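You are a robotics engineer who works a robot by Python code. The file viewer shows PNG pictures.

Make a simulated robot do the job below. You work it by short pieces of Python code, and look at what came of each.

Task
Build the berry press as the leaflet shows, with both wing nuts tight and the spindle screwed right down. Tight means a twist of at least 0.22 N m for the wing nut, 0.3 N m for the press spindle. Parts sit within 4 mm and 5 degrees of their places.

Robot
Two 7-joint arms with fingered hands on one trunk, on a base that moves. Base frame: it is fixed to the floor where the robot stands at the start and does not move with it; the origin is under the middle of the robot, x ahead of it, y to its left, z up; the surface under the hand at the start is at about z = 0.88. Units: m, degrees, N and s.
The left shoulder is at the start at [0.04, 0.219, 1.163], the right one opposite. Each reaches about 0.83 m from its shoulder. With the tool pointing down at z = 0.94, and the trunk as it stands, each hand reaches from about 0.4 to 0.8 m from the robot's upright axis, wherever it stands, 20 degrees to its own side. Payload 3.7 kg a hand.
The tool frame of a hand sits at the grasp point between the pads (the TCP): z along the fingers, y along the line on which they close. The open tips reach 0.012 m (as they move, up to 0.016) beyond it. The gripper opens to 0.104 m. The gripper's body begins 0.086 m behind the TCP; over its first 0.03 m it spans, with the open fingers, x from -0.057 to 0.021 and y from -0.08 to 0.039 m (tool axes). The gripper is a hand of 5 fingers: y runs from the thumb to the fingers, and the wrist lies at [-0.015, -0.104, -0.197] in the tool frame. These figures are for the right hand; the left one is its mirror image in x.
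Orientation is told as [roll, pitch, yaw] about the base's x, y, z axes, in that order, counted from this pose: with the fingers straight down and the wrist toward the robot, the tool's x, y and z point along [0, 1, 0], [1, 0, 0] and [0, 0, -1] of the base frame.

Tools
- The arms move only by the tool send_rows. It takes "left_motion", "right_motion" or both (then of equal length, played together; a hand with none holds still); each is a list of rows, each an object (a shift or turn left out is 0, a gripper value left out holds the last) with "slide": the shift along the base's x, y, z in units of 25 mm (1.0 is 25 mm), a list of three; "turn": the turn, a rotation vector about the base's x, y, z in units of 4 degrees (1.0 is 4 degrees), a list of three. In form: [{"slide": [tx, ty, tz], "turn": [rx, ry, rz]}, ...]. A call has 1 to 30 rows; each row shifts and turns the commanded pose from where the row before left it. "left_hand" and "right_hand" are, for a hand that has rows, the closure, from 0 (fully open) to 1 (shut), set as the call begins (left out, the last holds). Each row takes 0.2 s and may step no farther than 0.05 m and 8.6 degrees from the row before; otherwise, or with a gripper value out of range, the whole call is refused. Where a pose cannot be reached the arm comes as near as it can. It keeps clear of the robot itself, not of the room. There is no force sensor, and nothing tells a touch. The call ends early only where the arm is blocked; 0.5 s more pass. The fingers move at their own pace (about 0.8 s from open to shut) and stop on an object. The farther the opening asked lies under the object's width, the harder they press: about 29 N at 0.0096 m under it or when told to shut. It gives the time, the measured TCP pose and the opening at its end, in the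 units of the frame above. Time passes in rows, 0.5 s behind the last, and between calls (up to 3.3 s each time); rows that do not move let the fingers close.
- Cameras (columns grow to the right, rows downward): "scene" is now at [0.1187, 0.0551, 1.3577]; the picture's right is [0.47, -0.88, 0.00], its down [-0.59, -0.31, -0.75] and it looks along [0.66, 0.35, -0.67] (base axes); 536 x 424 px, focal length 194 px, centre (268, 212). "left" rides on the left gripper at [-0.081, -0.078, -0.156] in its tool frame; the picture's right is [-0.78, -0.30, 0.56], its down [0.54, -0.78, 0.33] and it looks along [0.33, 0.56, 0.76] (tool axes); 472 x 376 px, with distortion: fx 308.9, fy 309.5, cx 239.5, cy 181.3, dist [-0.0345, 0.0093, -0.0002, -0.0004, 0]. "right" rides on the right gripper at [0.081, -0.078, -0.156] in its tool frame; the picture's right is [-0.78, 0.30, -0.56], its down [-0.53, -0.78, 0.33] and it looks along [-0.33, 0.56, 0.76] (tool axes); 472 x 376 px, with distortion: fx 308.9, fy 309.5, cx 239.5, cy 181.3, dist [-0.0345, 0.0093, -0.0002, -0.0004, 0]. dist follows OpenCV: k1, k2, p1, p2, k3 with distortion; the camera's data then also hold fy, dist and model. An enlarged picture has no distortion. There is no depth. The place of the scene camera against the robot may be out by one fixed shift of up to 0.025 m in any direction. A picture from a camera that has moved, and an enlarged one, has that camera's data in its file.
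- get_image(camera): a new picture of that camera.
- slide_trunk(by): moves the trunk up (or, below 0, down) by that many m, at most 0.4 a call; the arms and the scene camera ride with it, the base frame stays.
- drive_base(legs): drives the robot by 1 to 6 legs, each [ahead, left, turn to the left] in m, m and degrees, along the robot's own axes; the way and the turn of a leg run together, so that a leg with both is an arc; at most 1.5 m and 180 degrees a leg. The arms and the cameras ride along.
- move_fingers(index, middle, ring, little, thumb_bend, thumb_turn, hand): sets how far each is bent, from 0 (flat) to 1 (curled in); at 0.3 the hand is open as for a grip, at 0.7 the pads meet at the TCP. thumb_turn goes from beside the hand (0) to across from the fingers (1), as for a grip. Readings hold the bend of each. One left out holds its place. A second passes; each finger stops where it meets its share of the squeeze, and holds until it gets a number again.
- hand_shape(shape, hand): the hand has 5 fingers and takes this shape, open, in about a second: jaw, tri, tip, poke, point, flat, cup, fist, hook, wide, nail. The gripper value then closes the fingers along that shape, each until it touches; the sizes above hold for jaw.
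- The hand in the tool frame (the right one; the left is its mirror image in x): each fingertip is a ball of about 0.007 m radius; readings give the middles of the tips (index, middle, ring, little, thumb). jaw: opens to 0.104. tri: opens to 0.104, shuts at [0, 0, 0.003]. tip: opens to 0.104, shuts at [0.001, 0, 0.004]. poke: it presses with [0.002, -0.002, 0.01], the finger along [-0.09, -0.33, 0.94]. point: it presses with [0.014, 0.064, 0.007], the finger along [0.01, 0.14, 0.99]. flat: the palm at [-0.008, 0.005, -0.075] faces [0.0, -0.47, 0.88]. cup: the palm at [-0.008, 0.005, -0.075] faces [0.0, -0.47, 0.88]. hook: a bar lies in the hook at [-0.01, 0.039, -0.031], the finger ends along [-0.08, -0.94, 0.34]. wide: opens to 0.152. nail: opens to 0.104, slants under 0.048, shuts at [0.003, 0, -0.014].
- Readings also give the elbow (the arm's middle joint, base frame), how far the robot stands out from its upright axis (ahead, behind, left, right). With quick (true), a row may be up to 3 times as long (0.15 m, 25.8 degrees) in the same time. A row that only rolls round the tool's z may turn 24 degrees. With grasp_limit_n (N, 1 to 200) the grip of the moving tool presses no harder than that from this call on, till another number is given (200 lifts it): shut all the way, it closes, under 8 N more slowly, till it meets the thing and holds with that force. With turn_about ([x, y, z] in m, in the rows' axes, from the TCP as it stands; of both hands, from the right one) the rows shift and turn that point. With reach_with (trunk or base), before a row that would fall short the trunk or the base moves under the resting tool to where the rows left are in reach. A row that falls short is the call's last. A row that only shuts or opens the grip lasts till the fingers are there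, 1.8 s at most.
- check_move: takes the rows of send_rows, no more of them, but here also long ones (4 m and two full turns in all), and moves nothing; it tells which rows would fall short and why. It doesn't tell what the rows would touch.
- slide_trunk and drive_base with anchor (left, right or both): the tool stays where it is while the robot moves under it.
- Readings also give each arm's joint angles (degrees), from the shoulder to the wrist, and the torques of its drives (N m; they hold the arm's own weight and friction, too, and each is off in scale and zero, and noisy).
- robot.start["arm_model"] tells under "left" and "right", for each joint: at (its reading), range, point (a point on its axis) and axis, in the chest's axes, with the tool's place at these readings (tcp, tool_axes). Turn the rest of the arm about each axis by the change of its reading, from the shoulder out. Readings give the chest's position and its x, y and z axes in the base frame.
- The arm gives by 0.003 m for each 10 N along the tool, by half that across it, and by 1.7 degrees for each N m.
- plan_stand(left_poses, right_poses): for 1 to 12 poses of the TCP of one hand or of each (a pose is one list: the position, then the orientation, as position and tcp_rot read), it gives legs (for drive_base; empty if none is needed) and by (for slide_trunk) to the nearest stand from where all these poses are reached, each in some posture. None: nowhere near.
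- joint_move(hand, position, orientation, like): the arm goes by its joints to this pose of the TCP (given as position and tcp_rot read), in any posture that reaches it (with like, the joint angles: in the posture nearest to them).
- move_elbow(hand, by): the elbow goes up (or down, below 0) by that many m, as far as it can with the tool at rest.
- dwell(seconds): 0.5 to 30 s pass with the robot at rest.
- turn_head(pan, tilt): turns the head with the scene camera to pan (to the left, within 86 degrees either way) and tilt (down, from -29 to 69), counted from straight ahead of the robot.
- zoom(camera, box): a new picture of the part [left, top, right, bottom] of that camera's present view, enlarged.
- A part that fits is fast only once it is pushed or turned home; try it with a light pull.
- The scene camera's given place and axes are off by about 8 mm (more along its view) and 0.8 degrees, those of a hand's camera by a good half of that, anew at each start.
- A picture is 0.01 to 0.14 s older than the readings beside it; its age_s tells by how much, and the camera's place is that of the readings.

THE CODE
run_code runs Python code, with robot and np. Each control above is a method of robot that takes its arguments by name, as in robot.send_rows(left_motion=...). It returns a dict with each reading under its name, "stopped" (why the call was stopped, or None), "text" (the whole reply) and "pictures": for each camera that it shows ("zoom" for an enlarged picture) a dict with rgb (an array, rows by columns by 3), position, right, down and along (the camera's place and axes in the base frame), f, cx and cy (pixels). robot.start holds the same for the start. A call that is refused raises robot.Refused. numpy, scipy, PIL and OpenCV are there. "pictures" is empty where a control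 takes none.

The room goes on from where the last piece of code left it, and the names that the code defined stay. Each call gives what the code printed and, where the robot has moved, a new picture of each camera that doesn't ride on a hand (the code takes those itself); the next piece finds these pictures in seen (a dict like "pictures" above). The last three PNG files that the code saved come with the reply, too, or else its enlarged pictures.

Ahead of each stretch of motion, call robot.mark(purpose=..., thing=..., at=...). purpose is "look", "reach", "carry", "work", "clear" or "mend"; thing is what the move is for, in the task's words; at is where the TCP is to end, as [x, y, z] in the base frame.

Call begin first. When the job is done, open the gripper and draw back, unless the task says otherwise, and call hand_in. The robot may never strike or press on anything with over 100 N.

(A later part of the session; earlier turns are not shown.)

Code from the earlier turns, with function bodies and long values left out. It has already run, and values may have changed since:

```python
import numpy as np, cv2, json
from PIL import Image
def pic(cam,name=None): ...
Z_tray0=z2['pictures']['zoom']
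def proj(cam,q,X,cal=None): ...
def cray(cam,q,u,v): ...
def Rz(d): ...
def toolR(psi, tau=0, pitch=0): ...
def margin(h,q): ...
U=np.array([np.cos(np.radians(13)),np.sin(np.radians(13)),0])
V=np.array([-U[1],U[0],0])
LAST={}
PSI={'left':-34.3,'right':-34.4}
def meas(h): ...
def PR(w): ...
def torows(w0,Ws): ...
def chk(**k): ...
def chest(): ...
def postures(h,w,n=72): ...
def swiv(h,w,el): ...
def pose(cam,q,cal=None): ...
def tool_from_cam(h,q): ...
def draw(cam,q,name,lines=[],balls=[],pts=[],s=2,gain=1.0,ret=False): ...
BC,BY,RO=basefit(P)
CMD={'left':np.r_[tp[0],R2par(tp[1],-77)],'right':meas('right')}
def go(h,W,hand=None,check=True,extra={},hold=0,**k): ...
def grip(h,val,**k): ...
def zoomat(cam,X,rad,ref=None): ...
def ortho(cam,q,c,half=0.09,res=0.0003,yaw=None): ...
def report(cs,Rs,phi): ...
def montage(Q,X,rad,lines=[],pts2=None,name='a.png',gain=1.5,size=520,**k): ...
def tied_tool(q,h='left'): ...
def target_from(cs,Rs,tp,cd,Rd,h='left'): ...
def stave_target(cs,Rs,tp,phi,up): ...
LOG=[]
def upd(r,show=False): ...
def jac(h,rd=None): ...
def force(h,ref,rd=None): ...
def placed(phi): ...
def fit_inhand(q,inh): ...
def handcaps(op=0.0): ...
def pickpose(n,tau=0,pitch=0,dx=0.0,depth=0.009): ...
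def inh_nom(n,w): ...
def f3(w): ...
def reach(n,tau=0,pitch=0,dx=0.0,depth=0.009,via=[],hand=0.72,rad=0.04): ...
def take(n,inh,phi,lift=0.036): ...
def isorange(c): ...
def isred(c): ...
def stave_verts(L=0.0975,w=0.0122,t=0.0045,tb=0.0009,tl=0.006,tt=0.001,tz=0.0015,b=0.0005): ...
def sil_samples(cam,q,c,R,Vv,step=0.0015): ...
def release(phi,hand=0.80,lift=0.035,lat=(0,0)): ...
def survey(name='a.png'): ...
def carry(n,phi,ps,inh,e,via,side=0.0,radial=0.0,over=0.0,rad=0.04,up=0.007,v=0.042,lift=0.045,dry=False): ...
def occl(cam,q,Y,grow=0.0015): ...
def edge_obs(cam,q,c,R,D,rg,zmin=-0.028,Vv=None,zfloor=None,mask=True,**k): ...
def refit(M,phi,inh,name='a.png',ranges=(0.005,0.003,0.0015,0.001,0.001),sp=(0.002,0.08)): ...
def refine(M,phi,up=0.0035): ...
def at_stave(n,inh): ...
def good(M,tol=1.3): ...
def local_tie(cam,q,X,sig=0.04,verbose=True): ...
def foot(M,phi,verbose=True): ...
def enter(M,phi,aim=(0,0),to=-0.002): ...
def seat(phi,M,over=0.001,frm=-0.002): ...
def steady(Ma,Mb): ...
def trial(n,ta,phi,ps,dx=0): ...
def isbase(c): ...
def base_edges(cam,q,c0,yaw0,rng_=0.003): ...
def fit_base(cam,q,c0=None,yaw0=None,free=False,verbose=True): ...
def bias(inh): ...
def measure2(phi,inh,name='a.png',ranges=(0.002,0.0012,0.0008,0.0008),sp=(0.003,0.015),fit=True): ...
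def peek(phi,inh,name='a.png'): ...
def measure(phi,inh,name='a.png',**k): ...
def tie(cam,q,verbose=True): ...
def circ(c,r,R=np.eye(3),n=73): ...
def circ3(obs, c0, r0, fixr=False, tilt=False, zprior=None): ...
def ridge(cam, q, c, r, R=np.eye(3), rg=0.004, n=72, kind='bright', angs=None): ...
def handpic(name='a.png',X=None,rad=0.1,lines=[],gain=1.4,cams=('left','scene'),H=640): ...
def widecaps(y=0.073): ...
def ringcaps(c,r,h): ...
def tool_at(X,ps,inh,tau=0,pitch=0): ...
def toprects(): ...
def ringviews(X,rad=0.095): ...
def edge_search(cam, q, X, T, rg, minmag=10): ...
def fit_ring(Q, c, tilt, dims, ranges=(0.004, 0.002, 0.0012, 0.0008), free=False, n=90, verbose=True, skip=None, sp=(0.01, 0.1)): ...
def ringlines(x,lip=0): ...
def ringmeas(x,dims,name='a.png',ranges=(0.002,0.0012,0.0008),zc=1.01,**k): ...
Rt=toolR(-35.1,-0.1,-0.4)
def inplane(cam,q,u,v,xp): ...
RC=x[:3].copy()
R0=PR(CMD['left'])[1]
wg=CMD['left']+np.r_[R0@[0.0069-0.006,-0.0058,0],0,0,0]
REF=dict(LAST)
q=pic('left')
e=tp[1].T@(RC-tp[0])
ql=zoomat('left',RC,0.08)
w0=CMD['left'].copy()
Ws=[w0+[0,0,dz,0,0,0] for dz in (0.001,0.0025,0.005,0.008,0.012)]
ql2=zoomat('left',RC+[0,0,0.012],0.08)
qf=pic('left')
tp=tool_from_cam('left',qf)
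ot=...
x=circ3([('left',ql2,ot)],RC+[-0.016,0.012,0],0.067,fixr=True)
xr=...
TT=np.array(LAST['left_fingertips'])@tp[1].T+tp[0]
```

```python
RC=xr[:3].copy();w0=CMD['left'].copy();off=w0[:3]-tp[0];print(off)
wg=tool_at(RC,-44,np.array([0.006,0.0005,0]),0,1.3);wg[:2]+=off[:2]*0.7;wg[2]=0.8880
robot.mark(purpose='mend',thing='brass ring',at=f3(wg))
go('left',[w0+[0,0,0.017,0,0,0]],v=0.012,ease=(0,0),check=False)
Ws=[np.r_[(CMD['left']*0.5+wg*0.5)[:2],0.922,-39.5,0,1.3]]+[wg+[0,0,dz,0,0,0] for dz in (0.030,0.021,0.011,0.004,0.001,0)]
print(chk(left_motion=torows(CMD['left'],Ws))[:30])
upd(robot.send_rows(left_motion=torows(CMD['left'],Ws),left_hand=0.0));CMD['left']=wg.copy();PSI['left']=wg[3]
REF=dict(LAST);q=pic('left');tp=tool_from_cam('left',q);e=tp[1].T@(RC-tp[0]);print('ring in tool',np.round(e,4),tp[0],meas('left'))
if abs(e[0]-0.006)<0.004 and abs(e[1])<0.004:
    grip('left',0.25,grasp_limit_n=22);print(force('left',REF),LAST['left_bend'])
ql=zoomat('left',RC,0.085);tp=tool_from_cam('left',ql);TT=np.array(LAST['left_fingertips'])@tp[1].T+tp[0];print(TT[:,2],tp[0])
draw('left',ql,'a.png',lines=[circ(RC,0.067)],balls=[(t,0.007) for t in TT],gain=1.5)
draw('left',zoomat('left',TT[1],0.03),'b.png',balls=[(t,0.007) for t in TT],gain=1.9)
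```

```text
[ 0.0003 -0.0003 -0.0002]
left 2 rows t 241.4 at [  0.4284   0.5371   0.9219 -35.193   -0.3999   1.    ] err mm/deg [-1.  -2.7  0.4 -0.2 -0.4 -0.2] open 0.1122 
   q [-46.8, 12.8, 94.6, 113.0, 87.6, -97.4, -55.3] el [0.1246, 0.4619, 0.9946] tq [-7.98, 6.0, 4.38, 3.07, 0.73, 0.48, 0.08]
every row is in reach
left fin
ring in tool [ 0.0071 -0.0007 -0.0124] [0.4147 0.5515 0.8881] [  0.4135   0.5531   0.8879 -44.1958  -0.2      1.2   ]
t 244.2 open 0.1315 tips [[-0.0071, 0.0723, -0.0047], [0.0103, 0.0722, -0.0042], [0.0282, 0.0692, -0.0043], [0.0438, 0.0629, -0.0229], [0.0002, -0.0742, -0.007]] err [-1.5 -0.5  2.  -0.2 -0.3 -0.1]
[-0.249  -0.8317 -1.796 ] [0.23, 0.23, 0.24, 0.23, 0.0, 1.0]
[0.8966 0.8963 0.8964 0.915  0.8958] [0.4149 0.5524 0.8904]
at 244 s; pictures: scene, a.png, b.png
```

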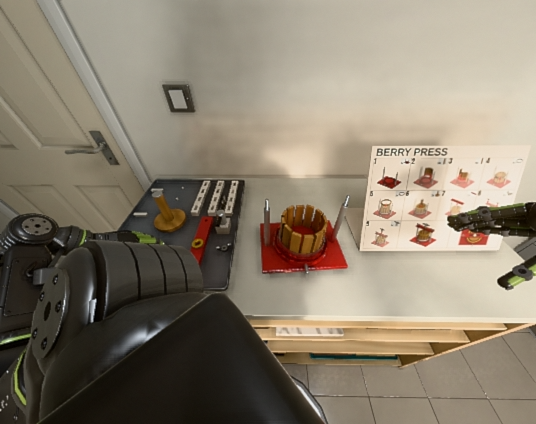

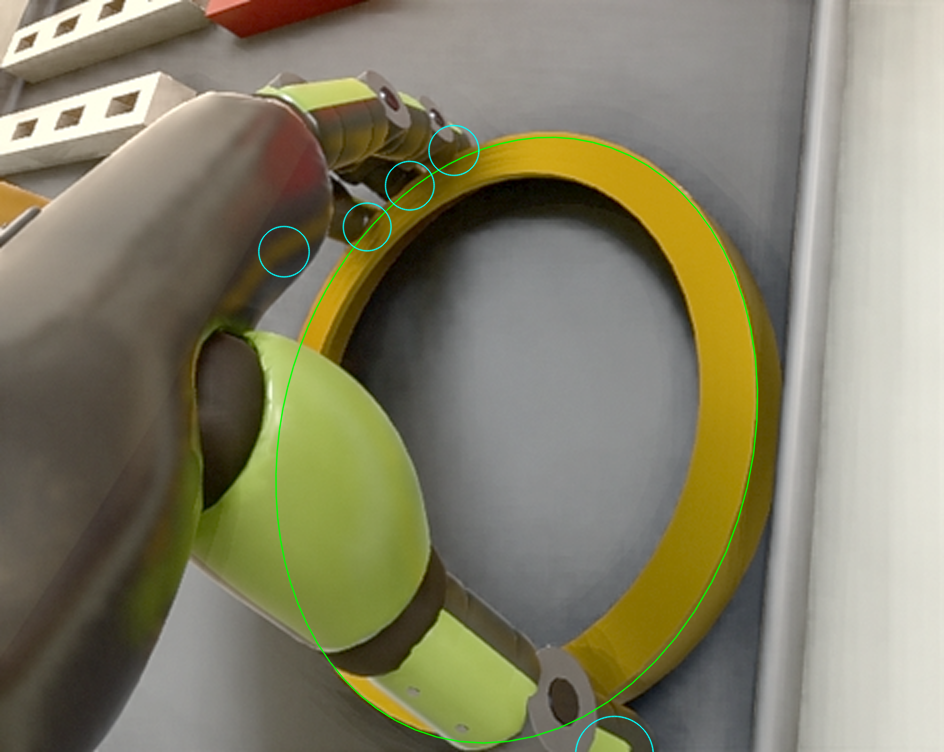

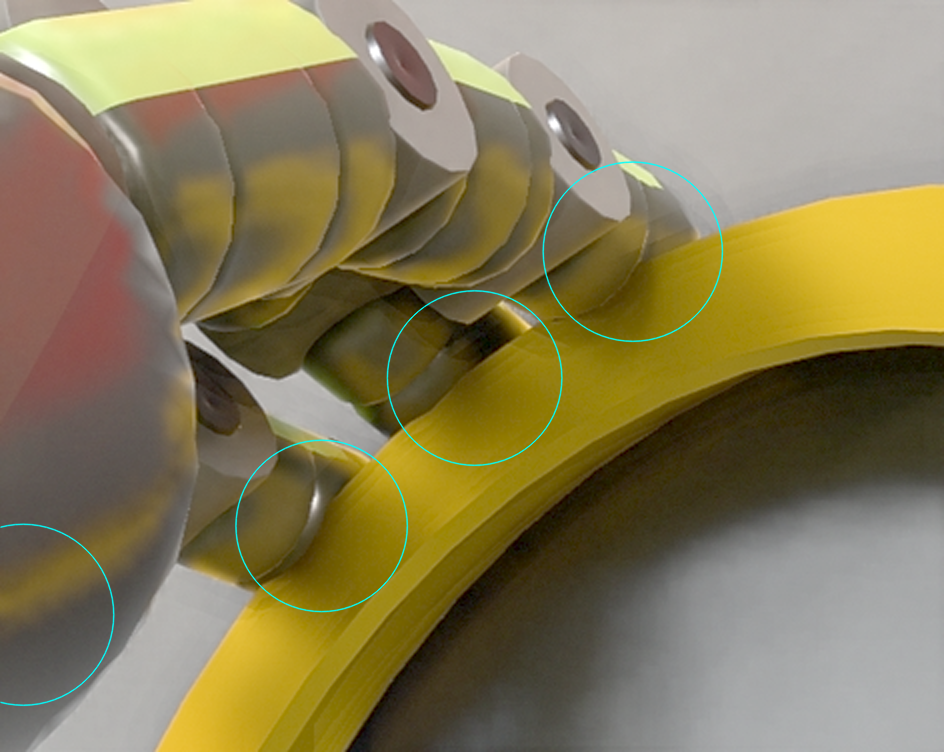

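```python
w0=CMD['left'].copy();Ws=[w0+[0,0,0.0015,0,0,0]]*3
upd(robot.send_rows(left_motion=torows(w0,Ws),left_hand=0.3,grasp_limit_n=28));CMD['left']=Ws[-1];print(LAST['clock'],LAST['left_opening'],LAST['left_fingertips'],force('left',REF))
ql=zoomat('left',RC,0.085);tp=tool_from_cam('left',ql);TT=np.array(LAST['left_fingertips'])@tp[1].T+tp[0];print(TT[:,2],tp[0])
a=draw('left',ql,None,lines=[circ(RC,0.067)],balls=[(t,0.007) for t in TT],gain=1.5,ret=True)
b=draw('left',zoomat('left',TT[4]+[0,0,0.008],0.025),None,balls=[(t,0.007) for t in TT],lines=[circ(RC,0.067,n=200)],gain=1.9,ret=True)
Image.fromarray(np.hstack([a,b])).resize((1600,637)).save('a.png')
```

```text
245.3 0.1273 [[-0.0057, 0.072, -0.0041], [0.0103, 0.0722, -0.0042], [0.0282, 0.07, -0.0049], [0.0438, 0.0629, -0.0229], [-0.001, -0.0708, -0.004]] [ 1.0726 -1.1751 -1.7107]
[0.8964 0.8966 0.8973 0.9152 0.8936] [0.4153 0.5545 0.891 ]
at 245 s; pictures: scene, a.png
```

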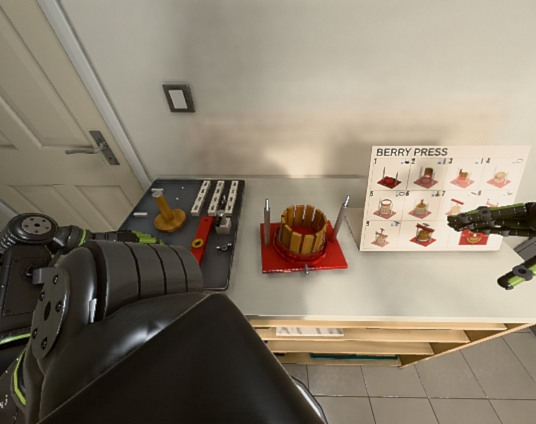

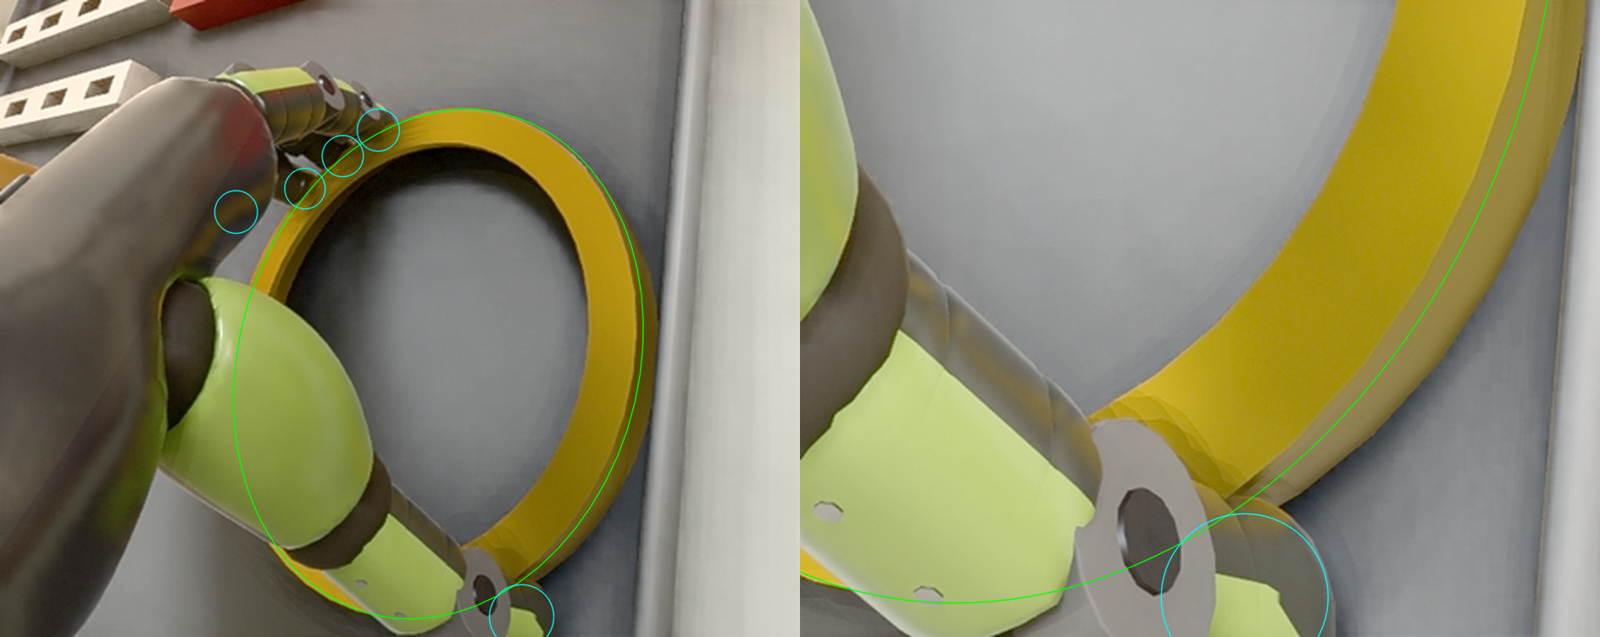

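```python
robot.mark(purpose='carry',thing='brass ring',at=f3(np.r_[BC[:2],0.995]))
w0=CMD['left'].copy();Ws=[w0+[0,0,dz,0,0,0] for dz in (0.001,0.002,0.0035,0.005,0.0075)]
upd(robot.send_rows(left_motion=torows(w0,Ws)));CMD['left']=Ws[-1];print(LAST['left_opening'],LAST['left_fingertips'],force('left',REF))
ql2=zoomat('left',RC+[0,0,0.006],0.085);tp=tool_from_cam('left',ql2);TT=np.array(LAST['left_fingertips'])@tp[1].T+tp[0];print(TT[:,2],tp[0])
draw('left',ql2,'a.png',lines=[circ(RC+[0,0,0.006],0.067)],balls=[(t,0.007) for t in TT],gain=1.5)
```

```text
0.125 [[-0.0053, 0.0684, -0.0027], [0.012, 0.0691, -0.0021], [0.0278, 0.0653, -0.0034], [0.0438, 0.0629, -0.0229], [0.0011, -0.0706, -0.0051]] [-0.7293  0.9155 -8.0169]
[0.9049 0.9044 0.9058 0.9254 0.9056] [0.416  0.5527 0.9013]
at 247 s; pictures: scene, a.png
```

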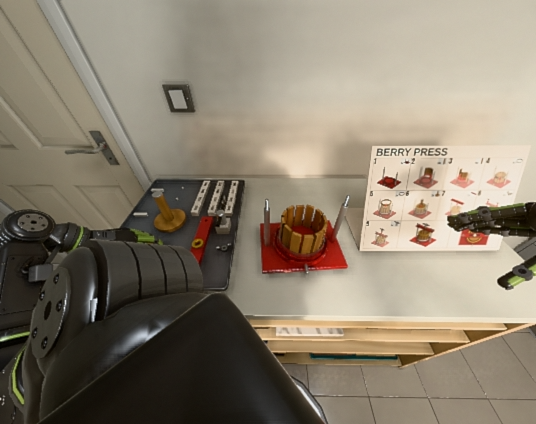

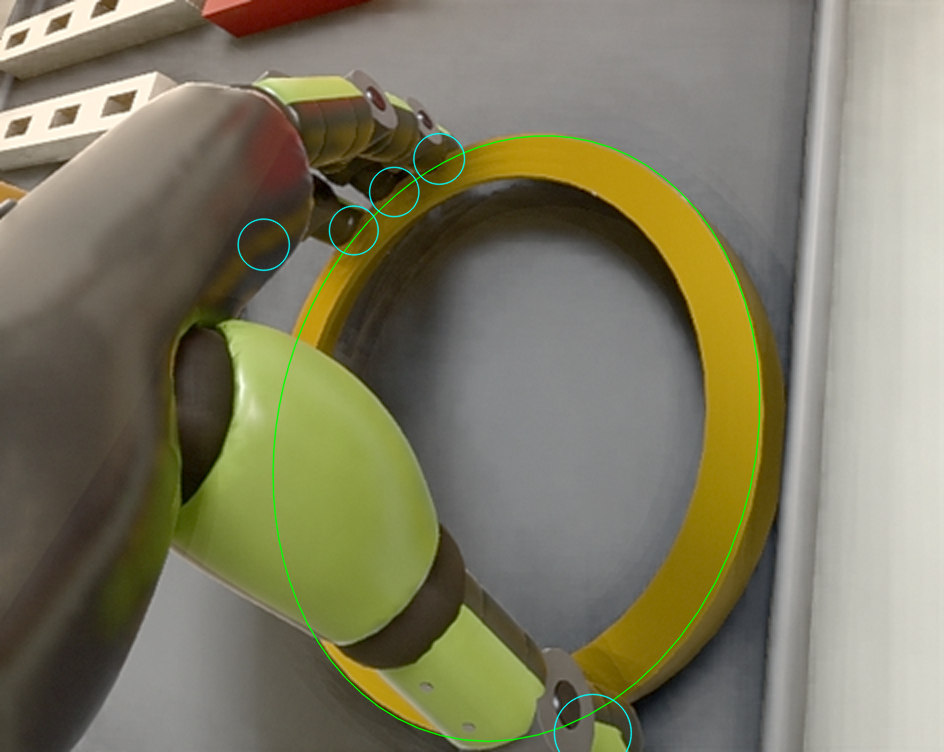

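```python
for r in LOG[-5:]: print(r['clock'],r['left_joint angles'],r['left_joint torques'],r['left_elbow'],r['left_position'] if 'left_position' in r else '')
print([k for k in LAST if k not in('text','pictures')]);print(LAST['text'][:900])
xr,P2=fit_ring({'left':ql2},RC+[0,0,0.006],[0,0],(0.0558,0.067,0.0),ranges=(0.002,0.001,0.0008),sp=(0.005,0.05),skip=lambda cam,kind,a:kind in('ib','ob'))
print('in tool',np.round(tp[1].T@(xr[:3]-tp[0]),4),meas('left'),CMD['left'])
draw('left',ql2,'a.png',lines=ringlines(xr),gain=1.5)
```

```text
241.4 [-46.8, 12.8, 94.6, 113.0, 87.6, -97.4, -55.3] [-7.98, 6.0, 4.38, 3.07, 0.73, 0.48, 0.08] [0.1246, 0.4619, 0.9946] [0.4284, 0.5371, 0.9219]
243.1 [-47.2, 12.9, 91.7, 104.9, 88.7, -99.1, -70.0] [-7.82, 6.63, 4.46, 3.29, 0.8, 0.34, 0.04] [0.1294, 0.4611, 0.9951] [0.4135, 0.5531, 0.8879]
244.2 [-47.3, 13.0, 91.7, 105.1, 88.7, -99.1, -69.8] [-8.15, 5.85, 3.81, 2.78, 0.8, 0.18, 0.04] [0.1294, 0.4611, 0.9951] [0.4131, 0.5526, 0.89]
245.3 [-47.4, 13.1, 91.8, 105.1, 88.8, -99.3, -69.6] [-7.18, 5.78, 3.92, 3.51, 0.9, 0.43, 0.1] [0.1241, 0.4649, 0.9974] [0.4124, 0.5531, 0.8903]
246.8 [-48.1, 13.7, 92.6, 106.0, 89.5, -99.8, -68.3] [-8.1, 3.6, 3.08, 1.32, -0.1, 0.07, -0.09] [0.1262, 0.4673, 1.0011] [0.4143, 0.552, 0.8987]
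['stopped', 'clock', 'left_position', 'left_tcp_rot', 'left_opening', 'left_shape', 'left_bend', 'left_fingertips', 'left_joint angles', 'left_joint torques', 'left_elbow', 'right_position', 'right_tcp_rot', 'right_opening', 'right_shape', 'right_bend', 'right_fingertips', 'right_joint angles', 'right_joint torques', 'right_elbow', 'trunk travel left (down, up)', 'robot x, y, heading', 'stands out', 'chest position', 'chest axes', 'head pan, tilt', "left joints allow a turn about the tool's z of", "right joints allow a turn about the tool's z of"]
clock: 246.8
left_position: [0.4143, 0.552, 0.8987]
left_tcp_rot: [0.4, -0.6, -44.2]
left_opening: 0.125
left_shape: wide
left_bend: [0.26, 0.25, 0.26, 0.24, 0.0, 1.0]
left_fingertips: [[-0.0053, 0.0684, -0.0027], [0.012, 0.0691, -0.0021], [0.0278, 0.0653, -0.0034], [0.0438, 0.0629, -0.0229], [0.0011, -0.0706, -0.0051]]
left_joint angles: [-48.1, 13.7, 92.6, 106.0, 89.5, -99.8, -68.3]
left_joint torques: [-8.1, 3.6, 3.08, 1.32, -0.1, 0.07, -0.09]
left_elbow: [0.1262, 0.4673, 1.0011]
right_position: [0.4761, -0.1519, 1.1236]
right_tcp_rot: [46.2, 1.1, 8.4]
right_opening: 0.1036
right_shape: jaw
right_bend: [0.3, 0.3, 0.3, 0.3, 0.3, 0.97]
right_fingertips: [[0.0058, 0.058, 0.0031], [-0.0115, 0.0592, 0.0042], [-0.0275, 0.0583, 0.0009], [-0.0433, 0.0566, -0.0191], [0.0002, -0.0588, 0.0018]]
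right_joint angles: [90.9, 39.7, -82.6, 94.2, -54.6, 52.3, -161.3]
right_joint torques: [14.67, -0.43,
 ring [0.4188 0.5581 0.906 ] tilt [-2.03 -2.64] dims [55.8 67.   0. ] {'lit': (20, 20, -0.02), 'lot': (30, 38, 0.0)}
in tool [ 0.0058 -0.0017 -0.0046] [  0.4143   0.552    0.8987 -44.1958  -0.4      0.6   ] [  0.4146   0.5531   0.897  -44.       0.       1.3   ]
at 247 s; pictures: a.png
```

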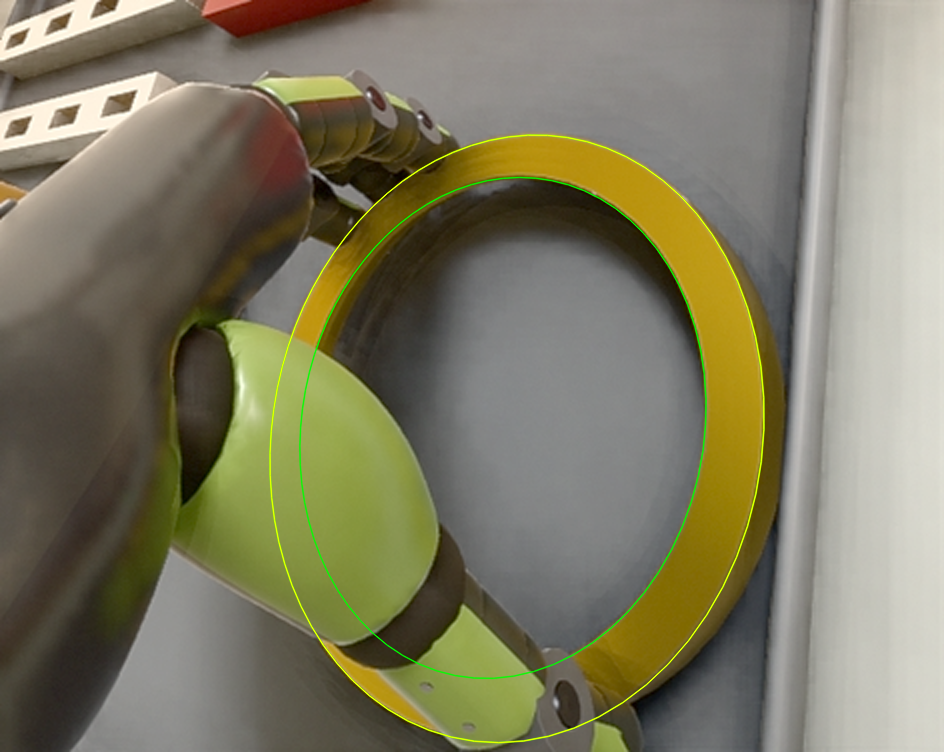

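```python
def inpl(cam,q,u,v,xp,tp):
    o,d=cray(cam,q,u,v);o=tp[1].T@(o-tp[0]);d=tp[1].T@d;return np.round((o+d*(xp-o[0])/d[0])*1000,1)
X=np.r_[BC[:2],0.96];q=zoomat('right',X,0.11);tie('right',q);pc,Rc=pose('right',q);c=proj('right',q,X)[0];hs=0.1*q['f']/((X-pc)@Rc[:,2])
tpo=(np.array([0.5919,0.1159,0.9876])+[0.0005,0,-0.001],Rt)
for n,(u,v),xp in [('MCP',(1200,60),-0.018),('PIP',(1425,88),-0.016),('DIP',(1513,140),-0.014),('thIP',(872,433),-0.010)]:
    print('open',n,inpl('right',q,c[0]+(u-850-425)/425*hs,c[1]+(v-425)/425*hs,xp,tpo))
print('before lift thIP',inpl('left',ql,572/2,702/2,-0.010,tool_from_cam('left',ql)),'DIP',inpl('left',ql,432/2,118/2,-0.014,tool_from_cam('left',ql)))
print('now thIP',inpl('left',ql2,565/2,703/2,-0.010,tool_from_cam('left',ql2)),'DIP',inpl('left',ql2,425/2,120/2,-0.014,tool_from_cam('left',ql2)),'PIP',inpl('left',ql2,375/2,98/2,-0.016,tool_from_cam('left',ql2)))
tp=tool_from_cam('left',ql2);TT=np.array(LAST['left_fingertips'])@tp[1].T+tp[0]
draw('left',zoomat('left',TT[4]+[0,0,0.008],0.025),'a.png',balls=[(t,0.007) for t in TT],lines=ringlines(xr),gain=2.0)
pr=np.array(LAST['right_position']);draw('scene',zoomat('scene',pr+[0,-0.02,0.02],0.1),'b.png',gain=1.6)
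```

```text
open MCP [-18.   28.8 -82.9]
open PIP [-16.   65.1 -54.3]
open DIP [-14.   77.5 -31.5]
open thIP [-10.  -64.8 -33.1]
before lift thIP [-10.  -66.4 -31.2] DIP [-14.   68.5 -21.4]
now thIP [-10.  -66.5 -30.2] DIP [-14.   65.8 -20. ] PIP [-16.   56.8 -43.6]
at 247 s; pictures: a.png, b.png
```

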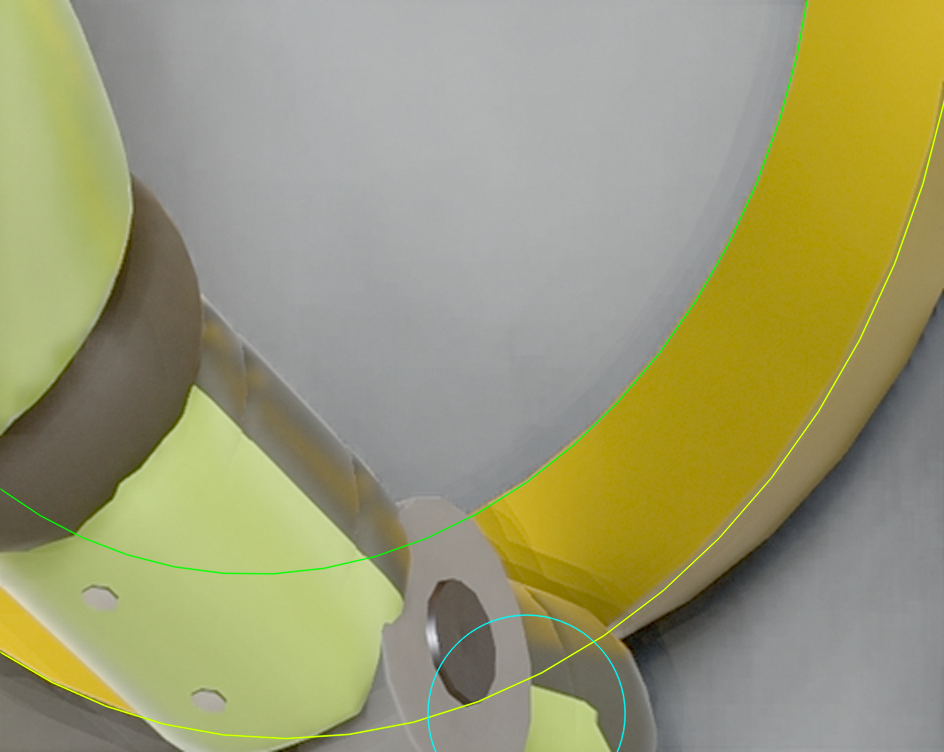

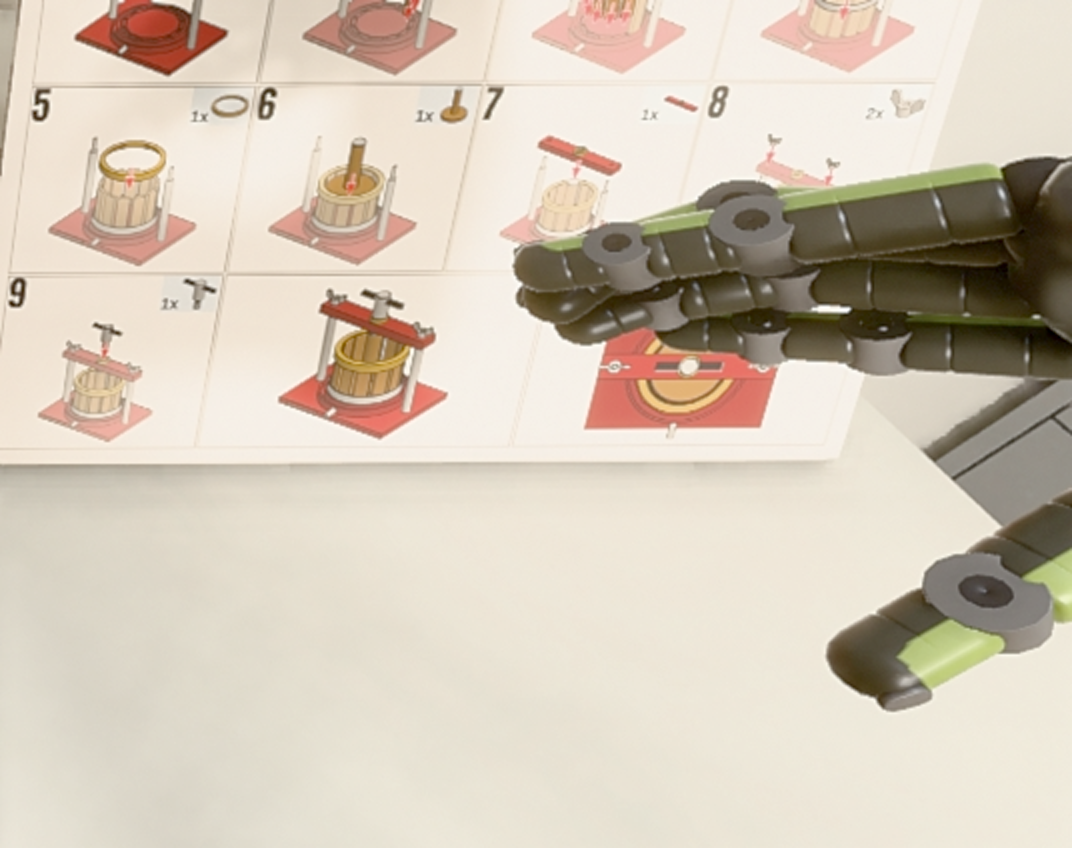

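```python
upd(robot.dwell(seconds=0.5));print(LAST['clock'],LAST['left_opening'],LAST['left_fingertips'],force('left',REF),meas('left'),LAST['left_joint torques'])
ql2=zoomat('left',RC+[0,0,0.006],0.085);tp=tool_from_cam('left',ql2);TT=np.array(LAST['left_fingertips'])@tp[1].T+tp[0];print(TT[:,2],tp[0])
xr,P2=fit_ring({'left':ql2},xr[:3],xr[3:5],(0.0558,0.067,0.0),ranges=(0.002,0.001,0.0008),sp=(0.005,0.05),skip=lambda cam,kind,a:kind in('ib','ob'))
print('in tool',np.round(tp[1].T@(xr[:3]-tp[0]),4))
draw('left',ql2,'a.png',lines=ringlines(xr),balls=[(t,0.007) for t in TT],gain=1.5)
```

```text
247.3 0.1079 [[-0.0054, 0.0547, 0.0023], [0.011, 0.0586, 0.0012], [0.0275, 0.06, 0.001], [0.0432, 0.0573, -0.0199], [0.0019, -0.0538, 0.0008]] [-2.6217  2.1992 -6.1486] [  0.4159   0.5517   0.9046 -44.411   -0.6999  -0.9001] [-7.93, 3.02, 4.18, 1.01, -0.23, -0.17, -0.08]
[0.9009 0.9022 0.9025 0.9237 0.9039] [0.4168 0.5513 0.904 ]
 ring [0.4196 0.5596 0.9031] tilt [-0.98 -5.86] dims [55.8 67.   0. ] {'lit': (5, 10, -0.06), 'lot': (6, 11, 0.01)}
in tool [ 0.0078 -0.0039  0.0011]
at 247 s; pictures: scene, a.png
```

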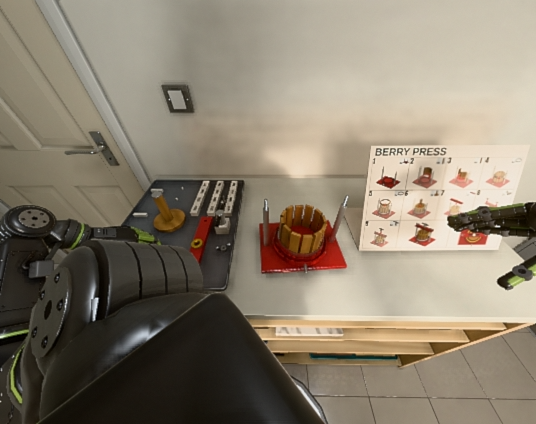

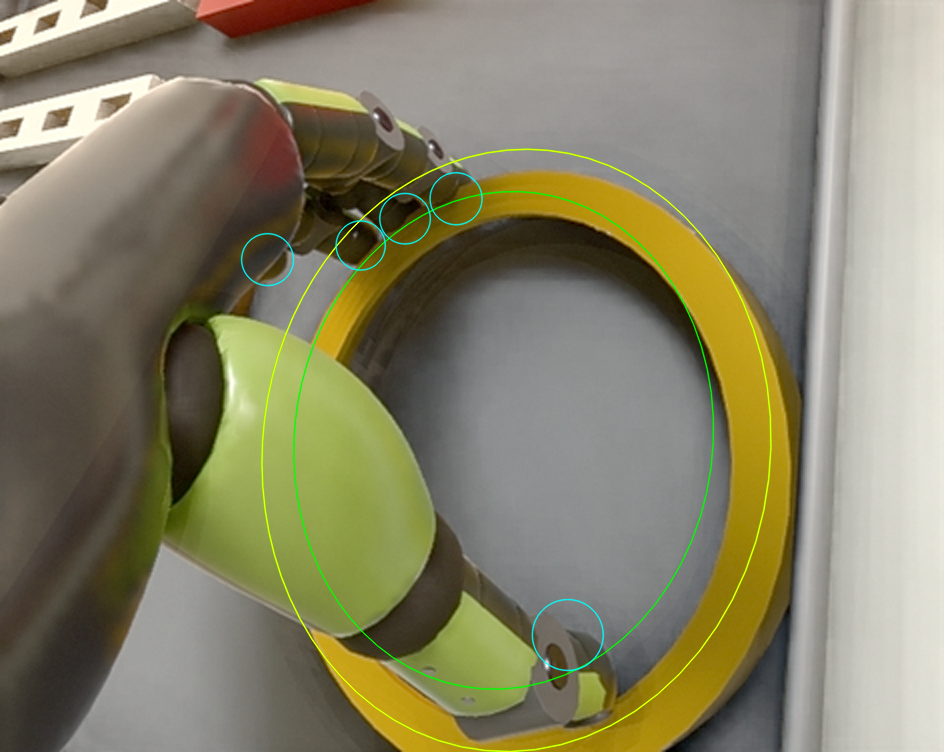

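```python
print('thIP at y=-54',inpl('left',ql2,555/2,668/2,-0.010,tp))
robot.mark(purpose='mend',thing='brass ring',at=f3(CMD['left']+[0,0,0.03,0,0,0]))
go('left',[CMD['left']+[0,0,0.030,0,0,0]],v=0.012,ease=(0,1),check=False);print(LAST['left_fingertips'],force('left',REF))
ql=zoomat('left',RC+[-0.008,0.01,0],0.1);tp=tool_from_cam('left',ql)
draw('left',ql,'a.png',lines=[circ(RC+[-0.008,0.01,0],0.067)],gain=1.5);draw('left',pic('left'),'b.png',gain=1.5)
```

```text
thIP at y=-54 [-10.  -61.6 -28.1]
left 4 rows t 248.5 at [  0.4134   0.5524   0.9259 -44.2942  -0.2999   1.1   ] err mm/deg [-1.2 -0.7 -1.1 -0.3 -0.3 -0.2] open 0.1062 
   q [-49.8, 15.1, 95.7, 107.4, 92.8, -101.6, -65.1] el [0.1254, 0.4764, 1.0119] tq [-8.32, 5.82, 4.33, 2.55, 0.8, 0.32, 0.0]
[[-0.0056, 0.0595, 0.0015], [0.011, 0.0605, 0.0031], [0.0275, 0.06, 0.001], [0.0432, 0.0577, -0.0187], [0.0007, -0.0616, 0.0014]] [-0.1336  0.0879 -0.757 ]
at 249 s; pictures: scene, a.png, b.png
```

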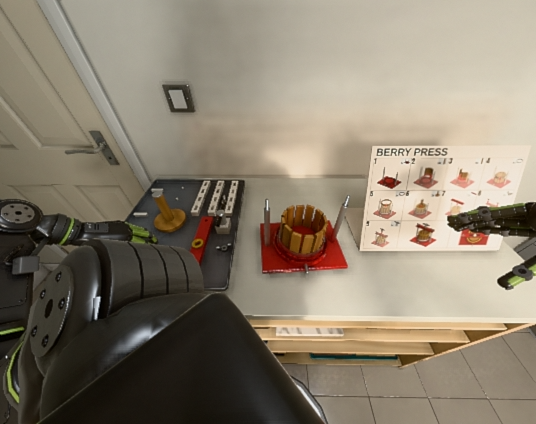

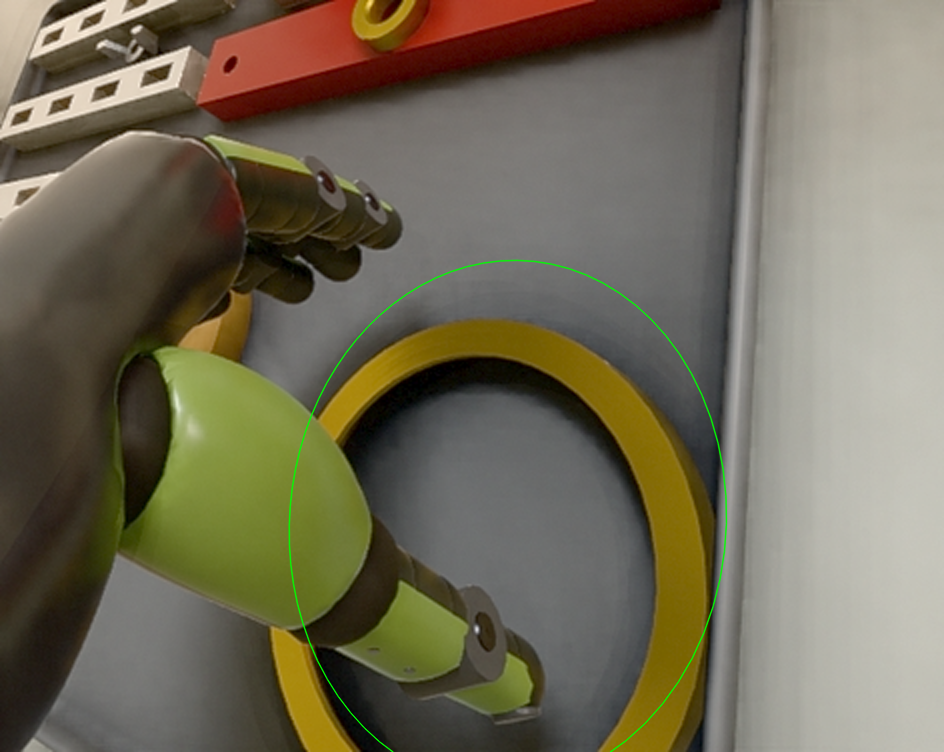

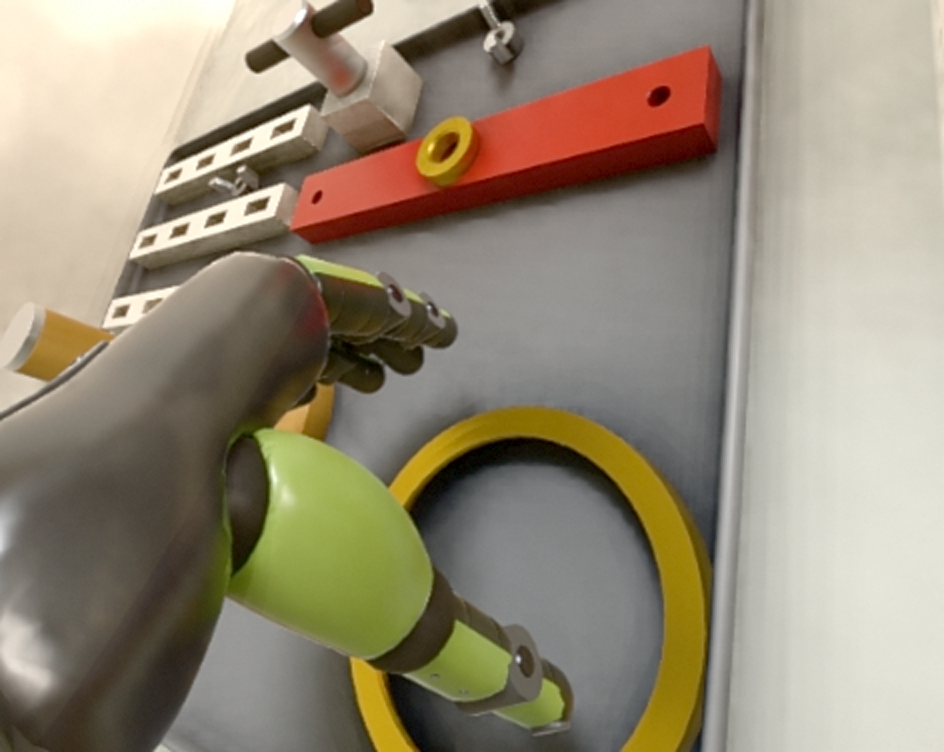

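```python
ot=np.array([(320,420),(370,360),(430,328),(490,320),(560,338),(630,395),(680,470),(705,570),(700,660),(665,748),(272,635),(285,700)])/2
x=circ3([('left',ql,ot)],RC+[-0.012,0.025,0],0.067,fixr=True)
xr,P2=fit_ring({'left':ql},x[:3],[0,0],(0.0558,0.067,0.0),ranges=(0.001,0.0008),sp=(0.005,0.05),skip=lambda cam,kind,a:kind in('ib','ob'))
print('in tool',np.round(tp[1].T@(xr[:3]-tp[0]),4),'u,v',xr[:3]@U,xr[:3]@V)
print('thIP free',inpl('left',ql,485/2,632/2,-0.010,tp))
im=ortho('scene',Z_tray0,np.r_[xr[:2],0.897],0.16,0.0005,yaw=13);im=np.clip((im/255)**(1/1.5)*255,0,255).astype(np.uint8).copy()
cv2.circle(im,(320,320),134,(0,255,0),1);cv2.circle(im,(320,320),176,(0,255,255),1)
Image.fromarray(im).save('b.png');draw('left',ql,'a.png',lines=ringlines(xr),gain=1.5)
print(LAST["left joints allow a turn about the tool's z of"],LAST['stands out'],[(j['range']) for j in robot.start['arm_model']['left']['joints']] if 'joints' in robot.start['arm_model']['left'] else robot.start['arm_model']['left'].keys())
```

```text
circle [0.4108 0.5859 0.8992 0.067 ] tilt [0. 0.] rms px 0.83
 ring [0.4103 0.5857 0.8994] tilt [-0.03 -0.72] dims [55.8 67.   0. ] {'lit': (19, 19, 0.01), 'lot': (27, 27, -0.0)}
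in tool [ 0.0193 -0.0274  0.0267] u,v 0.5315566154039252 0.47833855596734914
thIP free [-10.  -55.  -20.5]
[60.0, -120.0] [0.541, 0.315, 0.632, 0.475] dict_keys(['at', 'range', 'point', 'axis', 'slides', 'tcp', 'tool_axes'])
at 249 s; pictures: b.png, a.png
```

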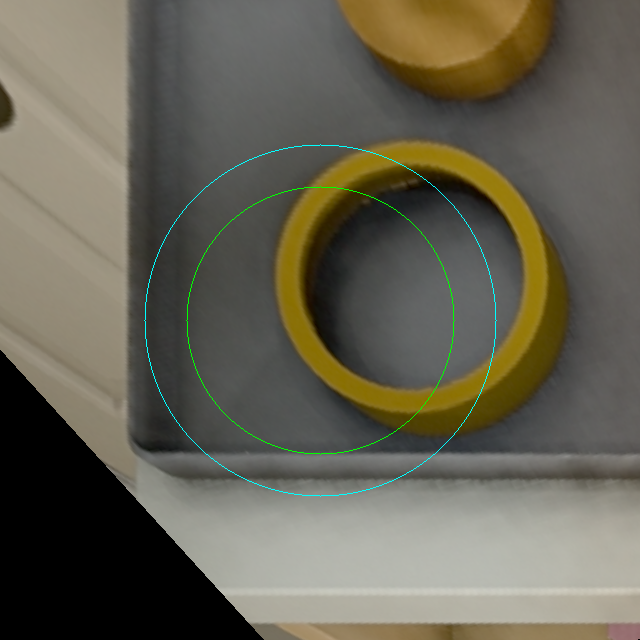

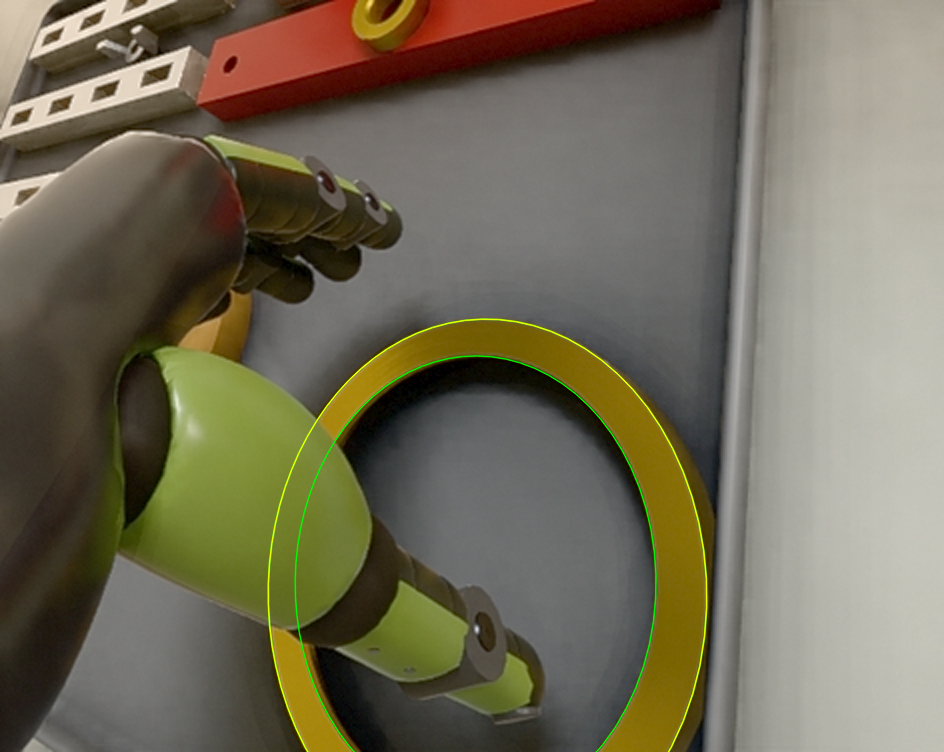

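```python
_chest=chest;HYP=None
def chest():
    if HYP is None: return _chest()
    return np.array([HYP[0]+0.001,HYP[1],1.2042]),Rz(HYP[2])
RC=xr[:3].copy();RC[2]=0.900
def pair(c,th,lean=12,pitch=0,depth=0.004,r=0.0614):
    o={}
    for h,a,s in (('left',th,-1),('right',th-180,1)):
        ps=a-180 if h=='left' else a+180
        R=toolR(ps,s*lean,pitch);o[h]=np.r_[np.array(c)+Rz(a)@[r,0,-depth]-R@[0,-0.001,0.003],ps,s*lean,pitch]
    return o
def best(h,w):
    q,el=postures(h,w,120)
    if len(q)==0: return '   --   '
    s=swiv(h,w,el);m=margin(h,q);o=''
    for sg in (-1,1):
        k=(np.sign(q[:,5])==sg)&(s>25)&(s<110)
        o+=('%3d@%3d '%(m[k].max(),s[k][m[k].argmax()]) if k.any() else '   .    ')
    return o
for hd in (15,25,35,45,55):
    HYP=(0.103,0.104,hd)
    for th in (120,136,150):
        p=pair(RC,th);p2=pair(RC+[0,0,0.22],th);print('pick hd',hd,'th',th,'L',best('left',p['left']),'R',best('right',p['right']),'| up L',best('left',p2['left']),'R',best('right',p2['right']))
for hd in (-35,-25,-15,-5,10,25):
    HYP=(0.103,0.104,hd)
    for th in (62.5,):
        p=pair(np.r_[BC[:2],1.012],th);p2=pair(np.r_[BC[:2],1.115],th);print('place hd',hd,'th',th,'L',best('left',p['left']),'R',best('right',p['right']),'| up L',best('left',p2['left']),'R',best('right',p2['right']))
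HYP=None
```

```text
pick hd 15 th 120 L  49@ 88  54@ 94  R    --    | up L  33@ 85  40@ 97  R    --   
pick hd 15 th 136 L  42@ 66  42@ 66  R    --    | up L  41@ 85  42@ 85  R    --   
pick hd 15 th 150 L  33@ 47  33@ 47  R    --    | up L  33@ 70  33@ 97  R    --   
pick hd 25 th 120 L  48@ 87  55@ 96  R   7@ 81   7@ 81  | up L  34@ 87  35@ 90  R   7@ 98   7@ 98 
pick hd 25 th 136 L  49@ 71  49@ 71  R    --    | up L  41@ 82  41@ 82  R    --   
pick hd 25 th 150 L  38@ 52  38@ 52  R    --    | up L  38@ 74  35@104  R    --   
pick hd 35 th 120 L  47@ 86  53@ 95  R  22@ 81  21@ 63  | up L  33@ 89  37@ 95  R  22@ 97  19@109 
pick hd 35 th 136 L  57@ 83  57@ 83  R  17@ 84  17@ 84  | up L  42@ 85  45@ 91  R  17@ 96  17@ 96 
pick hd 35 th 150 L  46@ 60  40@ 51  R    --    | up L  46@ 83  32@ 95  R    --   
pick hd 45 th 120 L  45@ 86  49@ 95  R  37@ 85  24@ 31  | up L  31@ 91  35@103  R  37@ 95  17@ 29 
pick hd 45 th 136 L  56@ 82  60@ 88  R  34@ 86  34@ 86  | up L  42@ 87  45@ 93  R  34@ 95  34@ 95 
pick hd 45 th 150 L  55@ 73  42@ 52  R  27@ 85  27@ 85  | up L  50@ 89  37@ 98  R  27@ 93  27@ 93 
pick hd 55 th 120 L  37@ 78  37@ 78  R  51@ 85  22@ 28  | up L  26@ 93  29@108  R  51@ 94  11@ 28 
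pick hd 55 th 136 L  50@ 85  50@ 88  R  50@ 86  39@ 41  | up L  40@ 88  45@100  R  50@ 91  33@109 
pick hd 55 th 150 L  56@ 88  48@ 94  R  45@ 87  45@ 87  | up L  49@ 88  43@100  R  45@ 88  45@ 91 
place hd -35 th 62.5 L  35@ 73  35@ 73  R  15@ 91  11@ 58  | up L  36@ 84  38@ 87  R  15@103  11@109 
place hd -25 th 62.5 L  42@ 81  42@ 81  R  28@ 91  14@ 34  | up L  37@ 85  40@ 88  R  27@100   9@ 37 
place hd -15 th 62.5 L  45@ 86  49@ 92  R  40@ 90  12@ 27  | up L  37@ 85  42@ 94  R  40@ 98   8@ 26 
place hd -5 th 62.5 L  43@ 87  48@ 96  R  35@109  10@109  | up L  36@ 87  41@ 99  R  38@108   2@ 27 
place hd 10 th 62.5 L  37@ 90  37@ 90  R  21@109  21@109  | up L  31@ 90  35@102  R  25@109   9@103 
place hd 25 th 62.5 L   7@ 91   7@ 91  R   9@104   9@104  | up L    --    R  13@102  13@102
at 249 s; pictures: none, as the robot has not moved
```

```python
q0=dict(robot.start['pictures']['scene']);q0['hd']=0.0
L=[]
for v in (0.6,0.8,1.0,1.2): L.append(np.array([U*u+V*v for u in np.linspace(-0.1,1.0,12)]))
for u in (0.2,0.4,0.6,0.8,0.98): L.append((np.array([U*u+V*v for v in np.linspace(0.6,1.6,12)]),(0,255,255)))
draw('scene',q0,'a.png',lines=L,gain=1.4)
```

```text
at 249 s; pictures: a.png
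```

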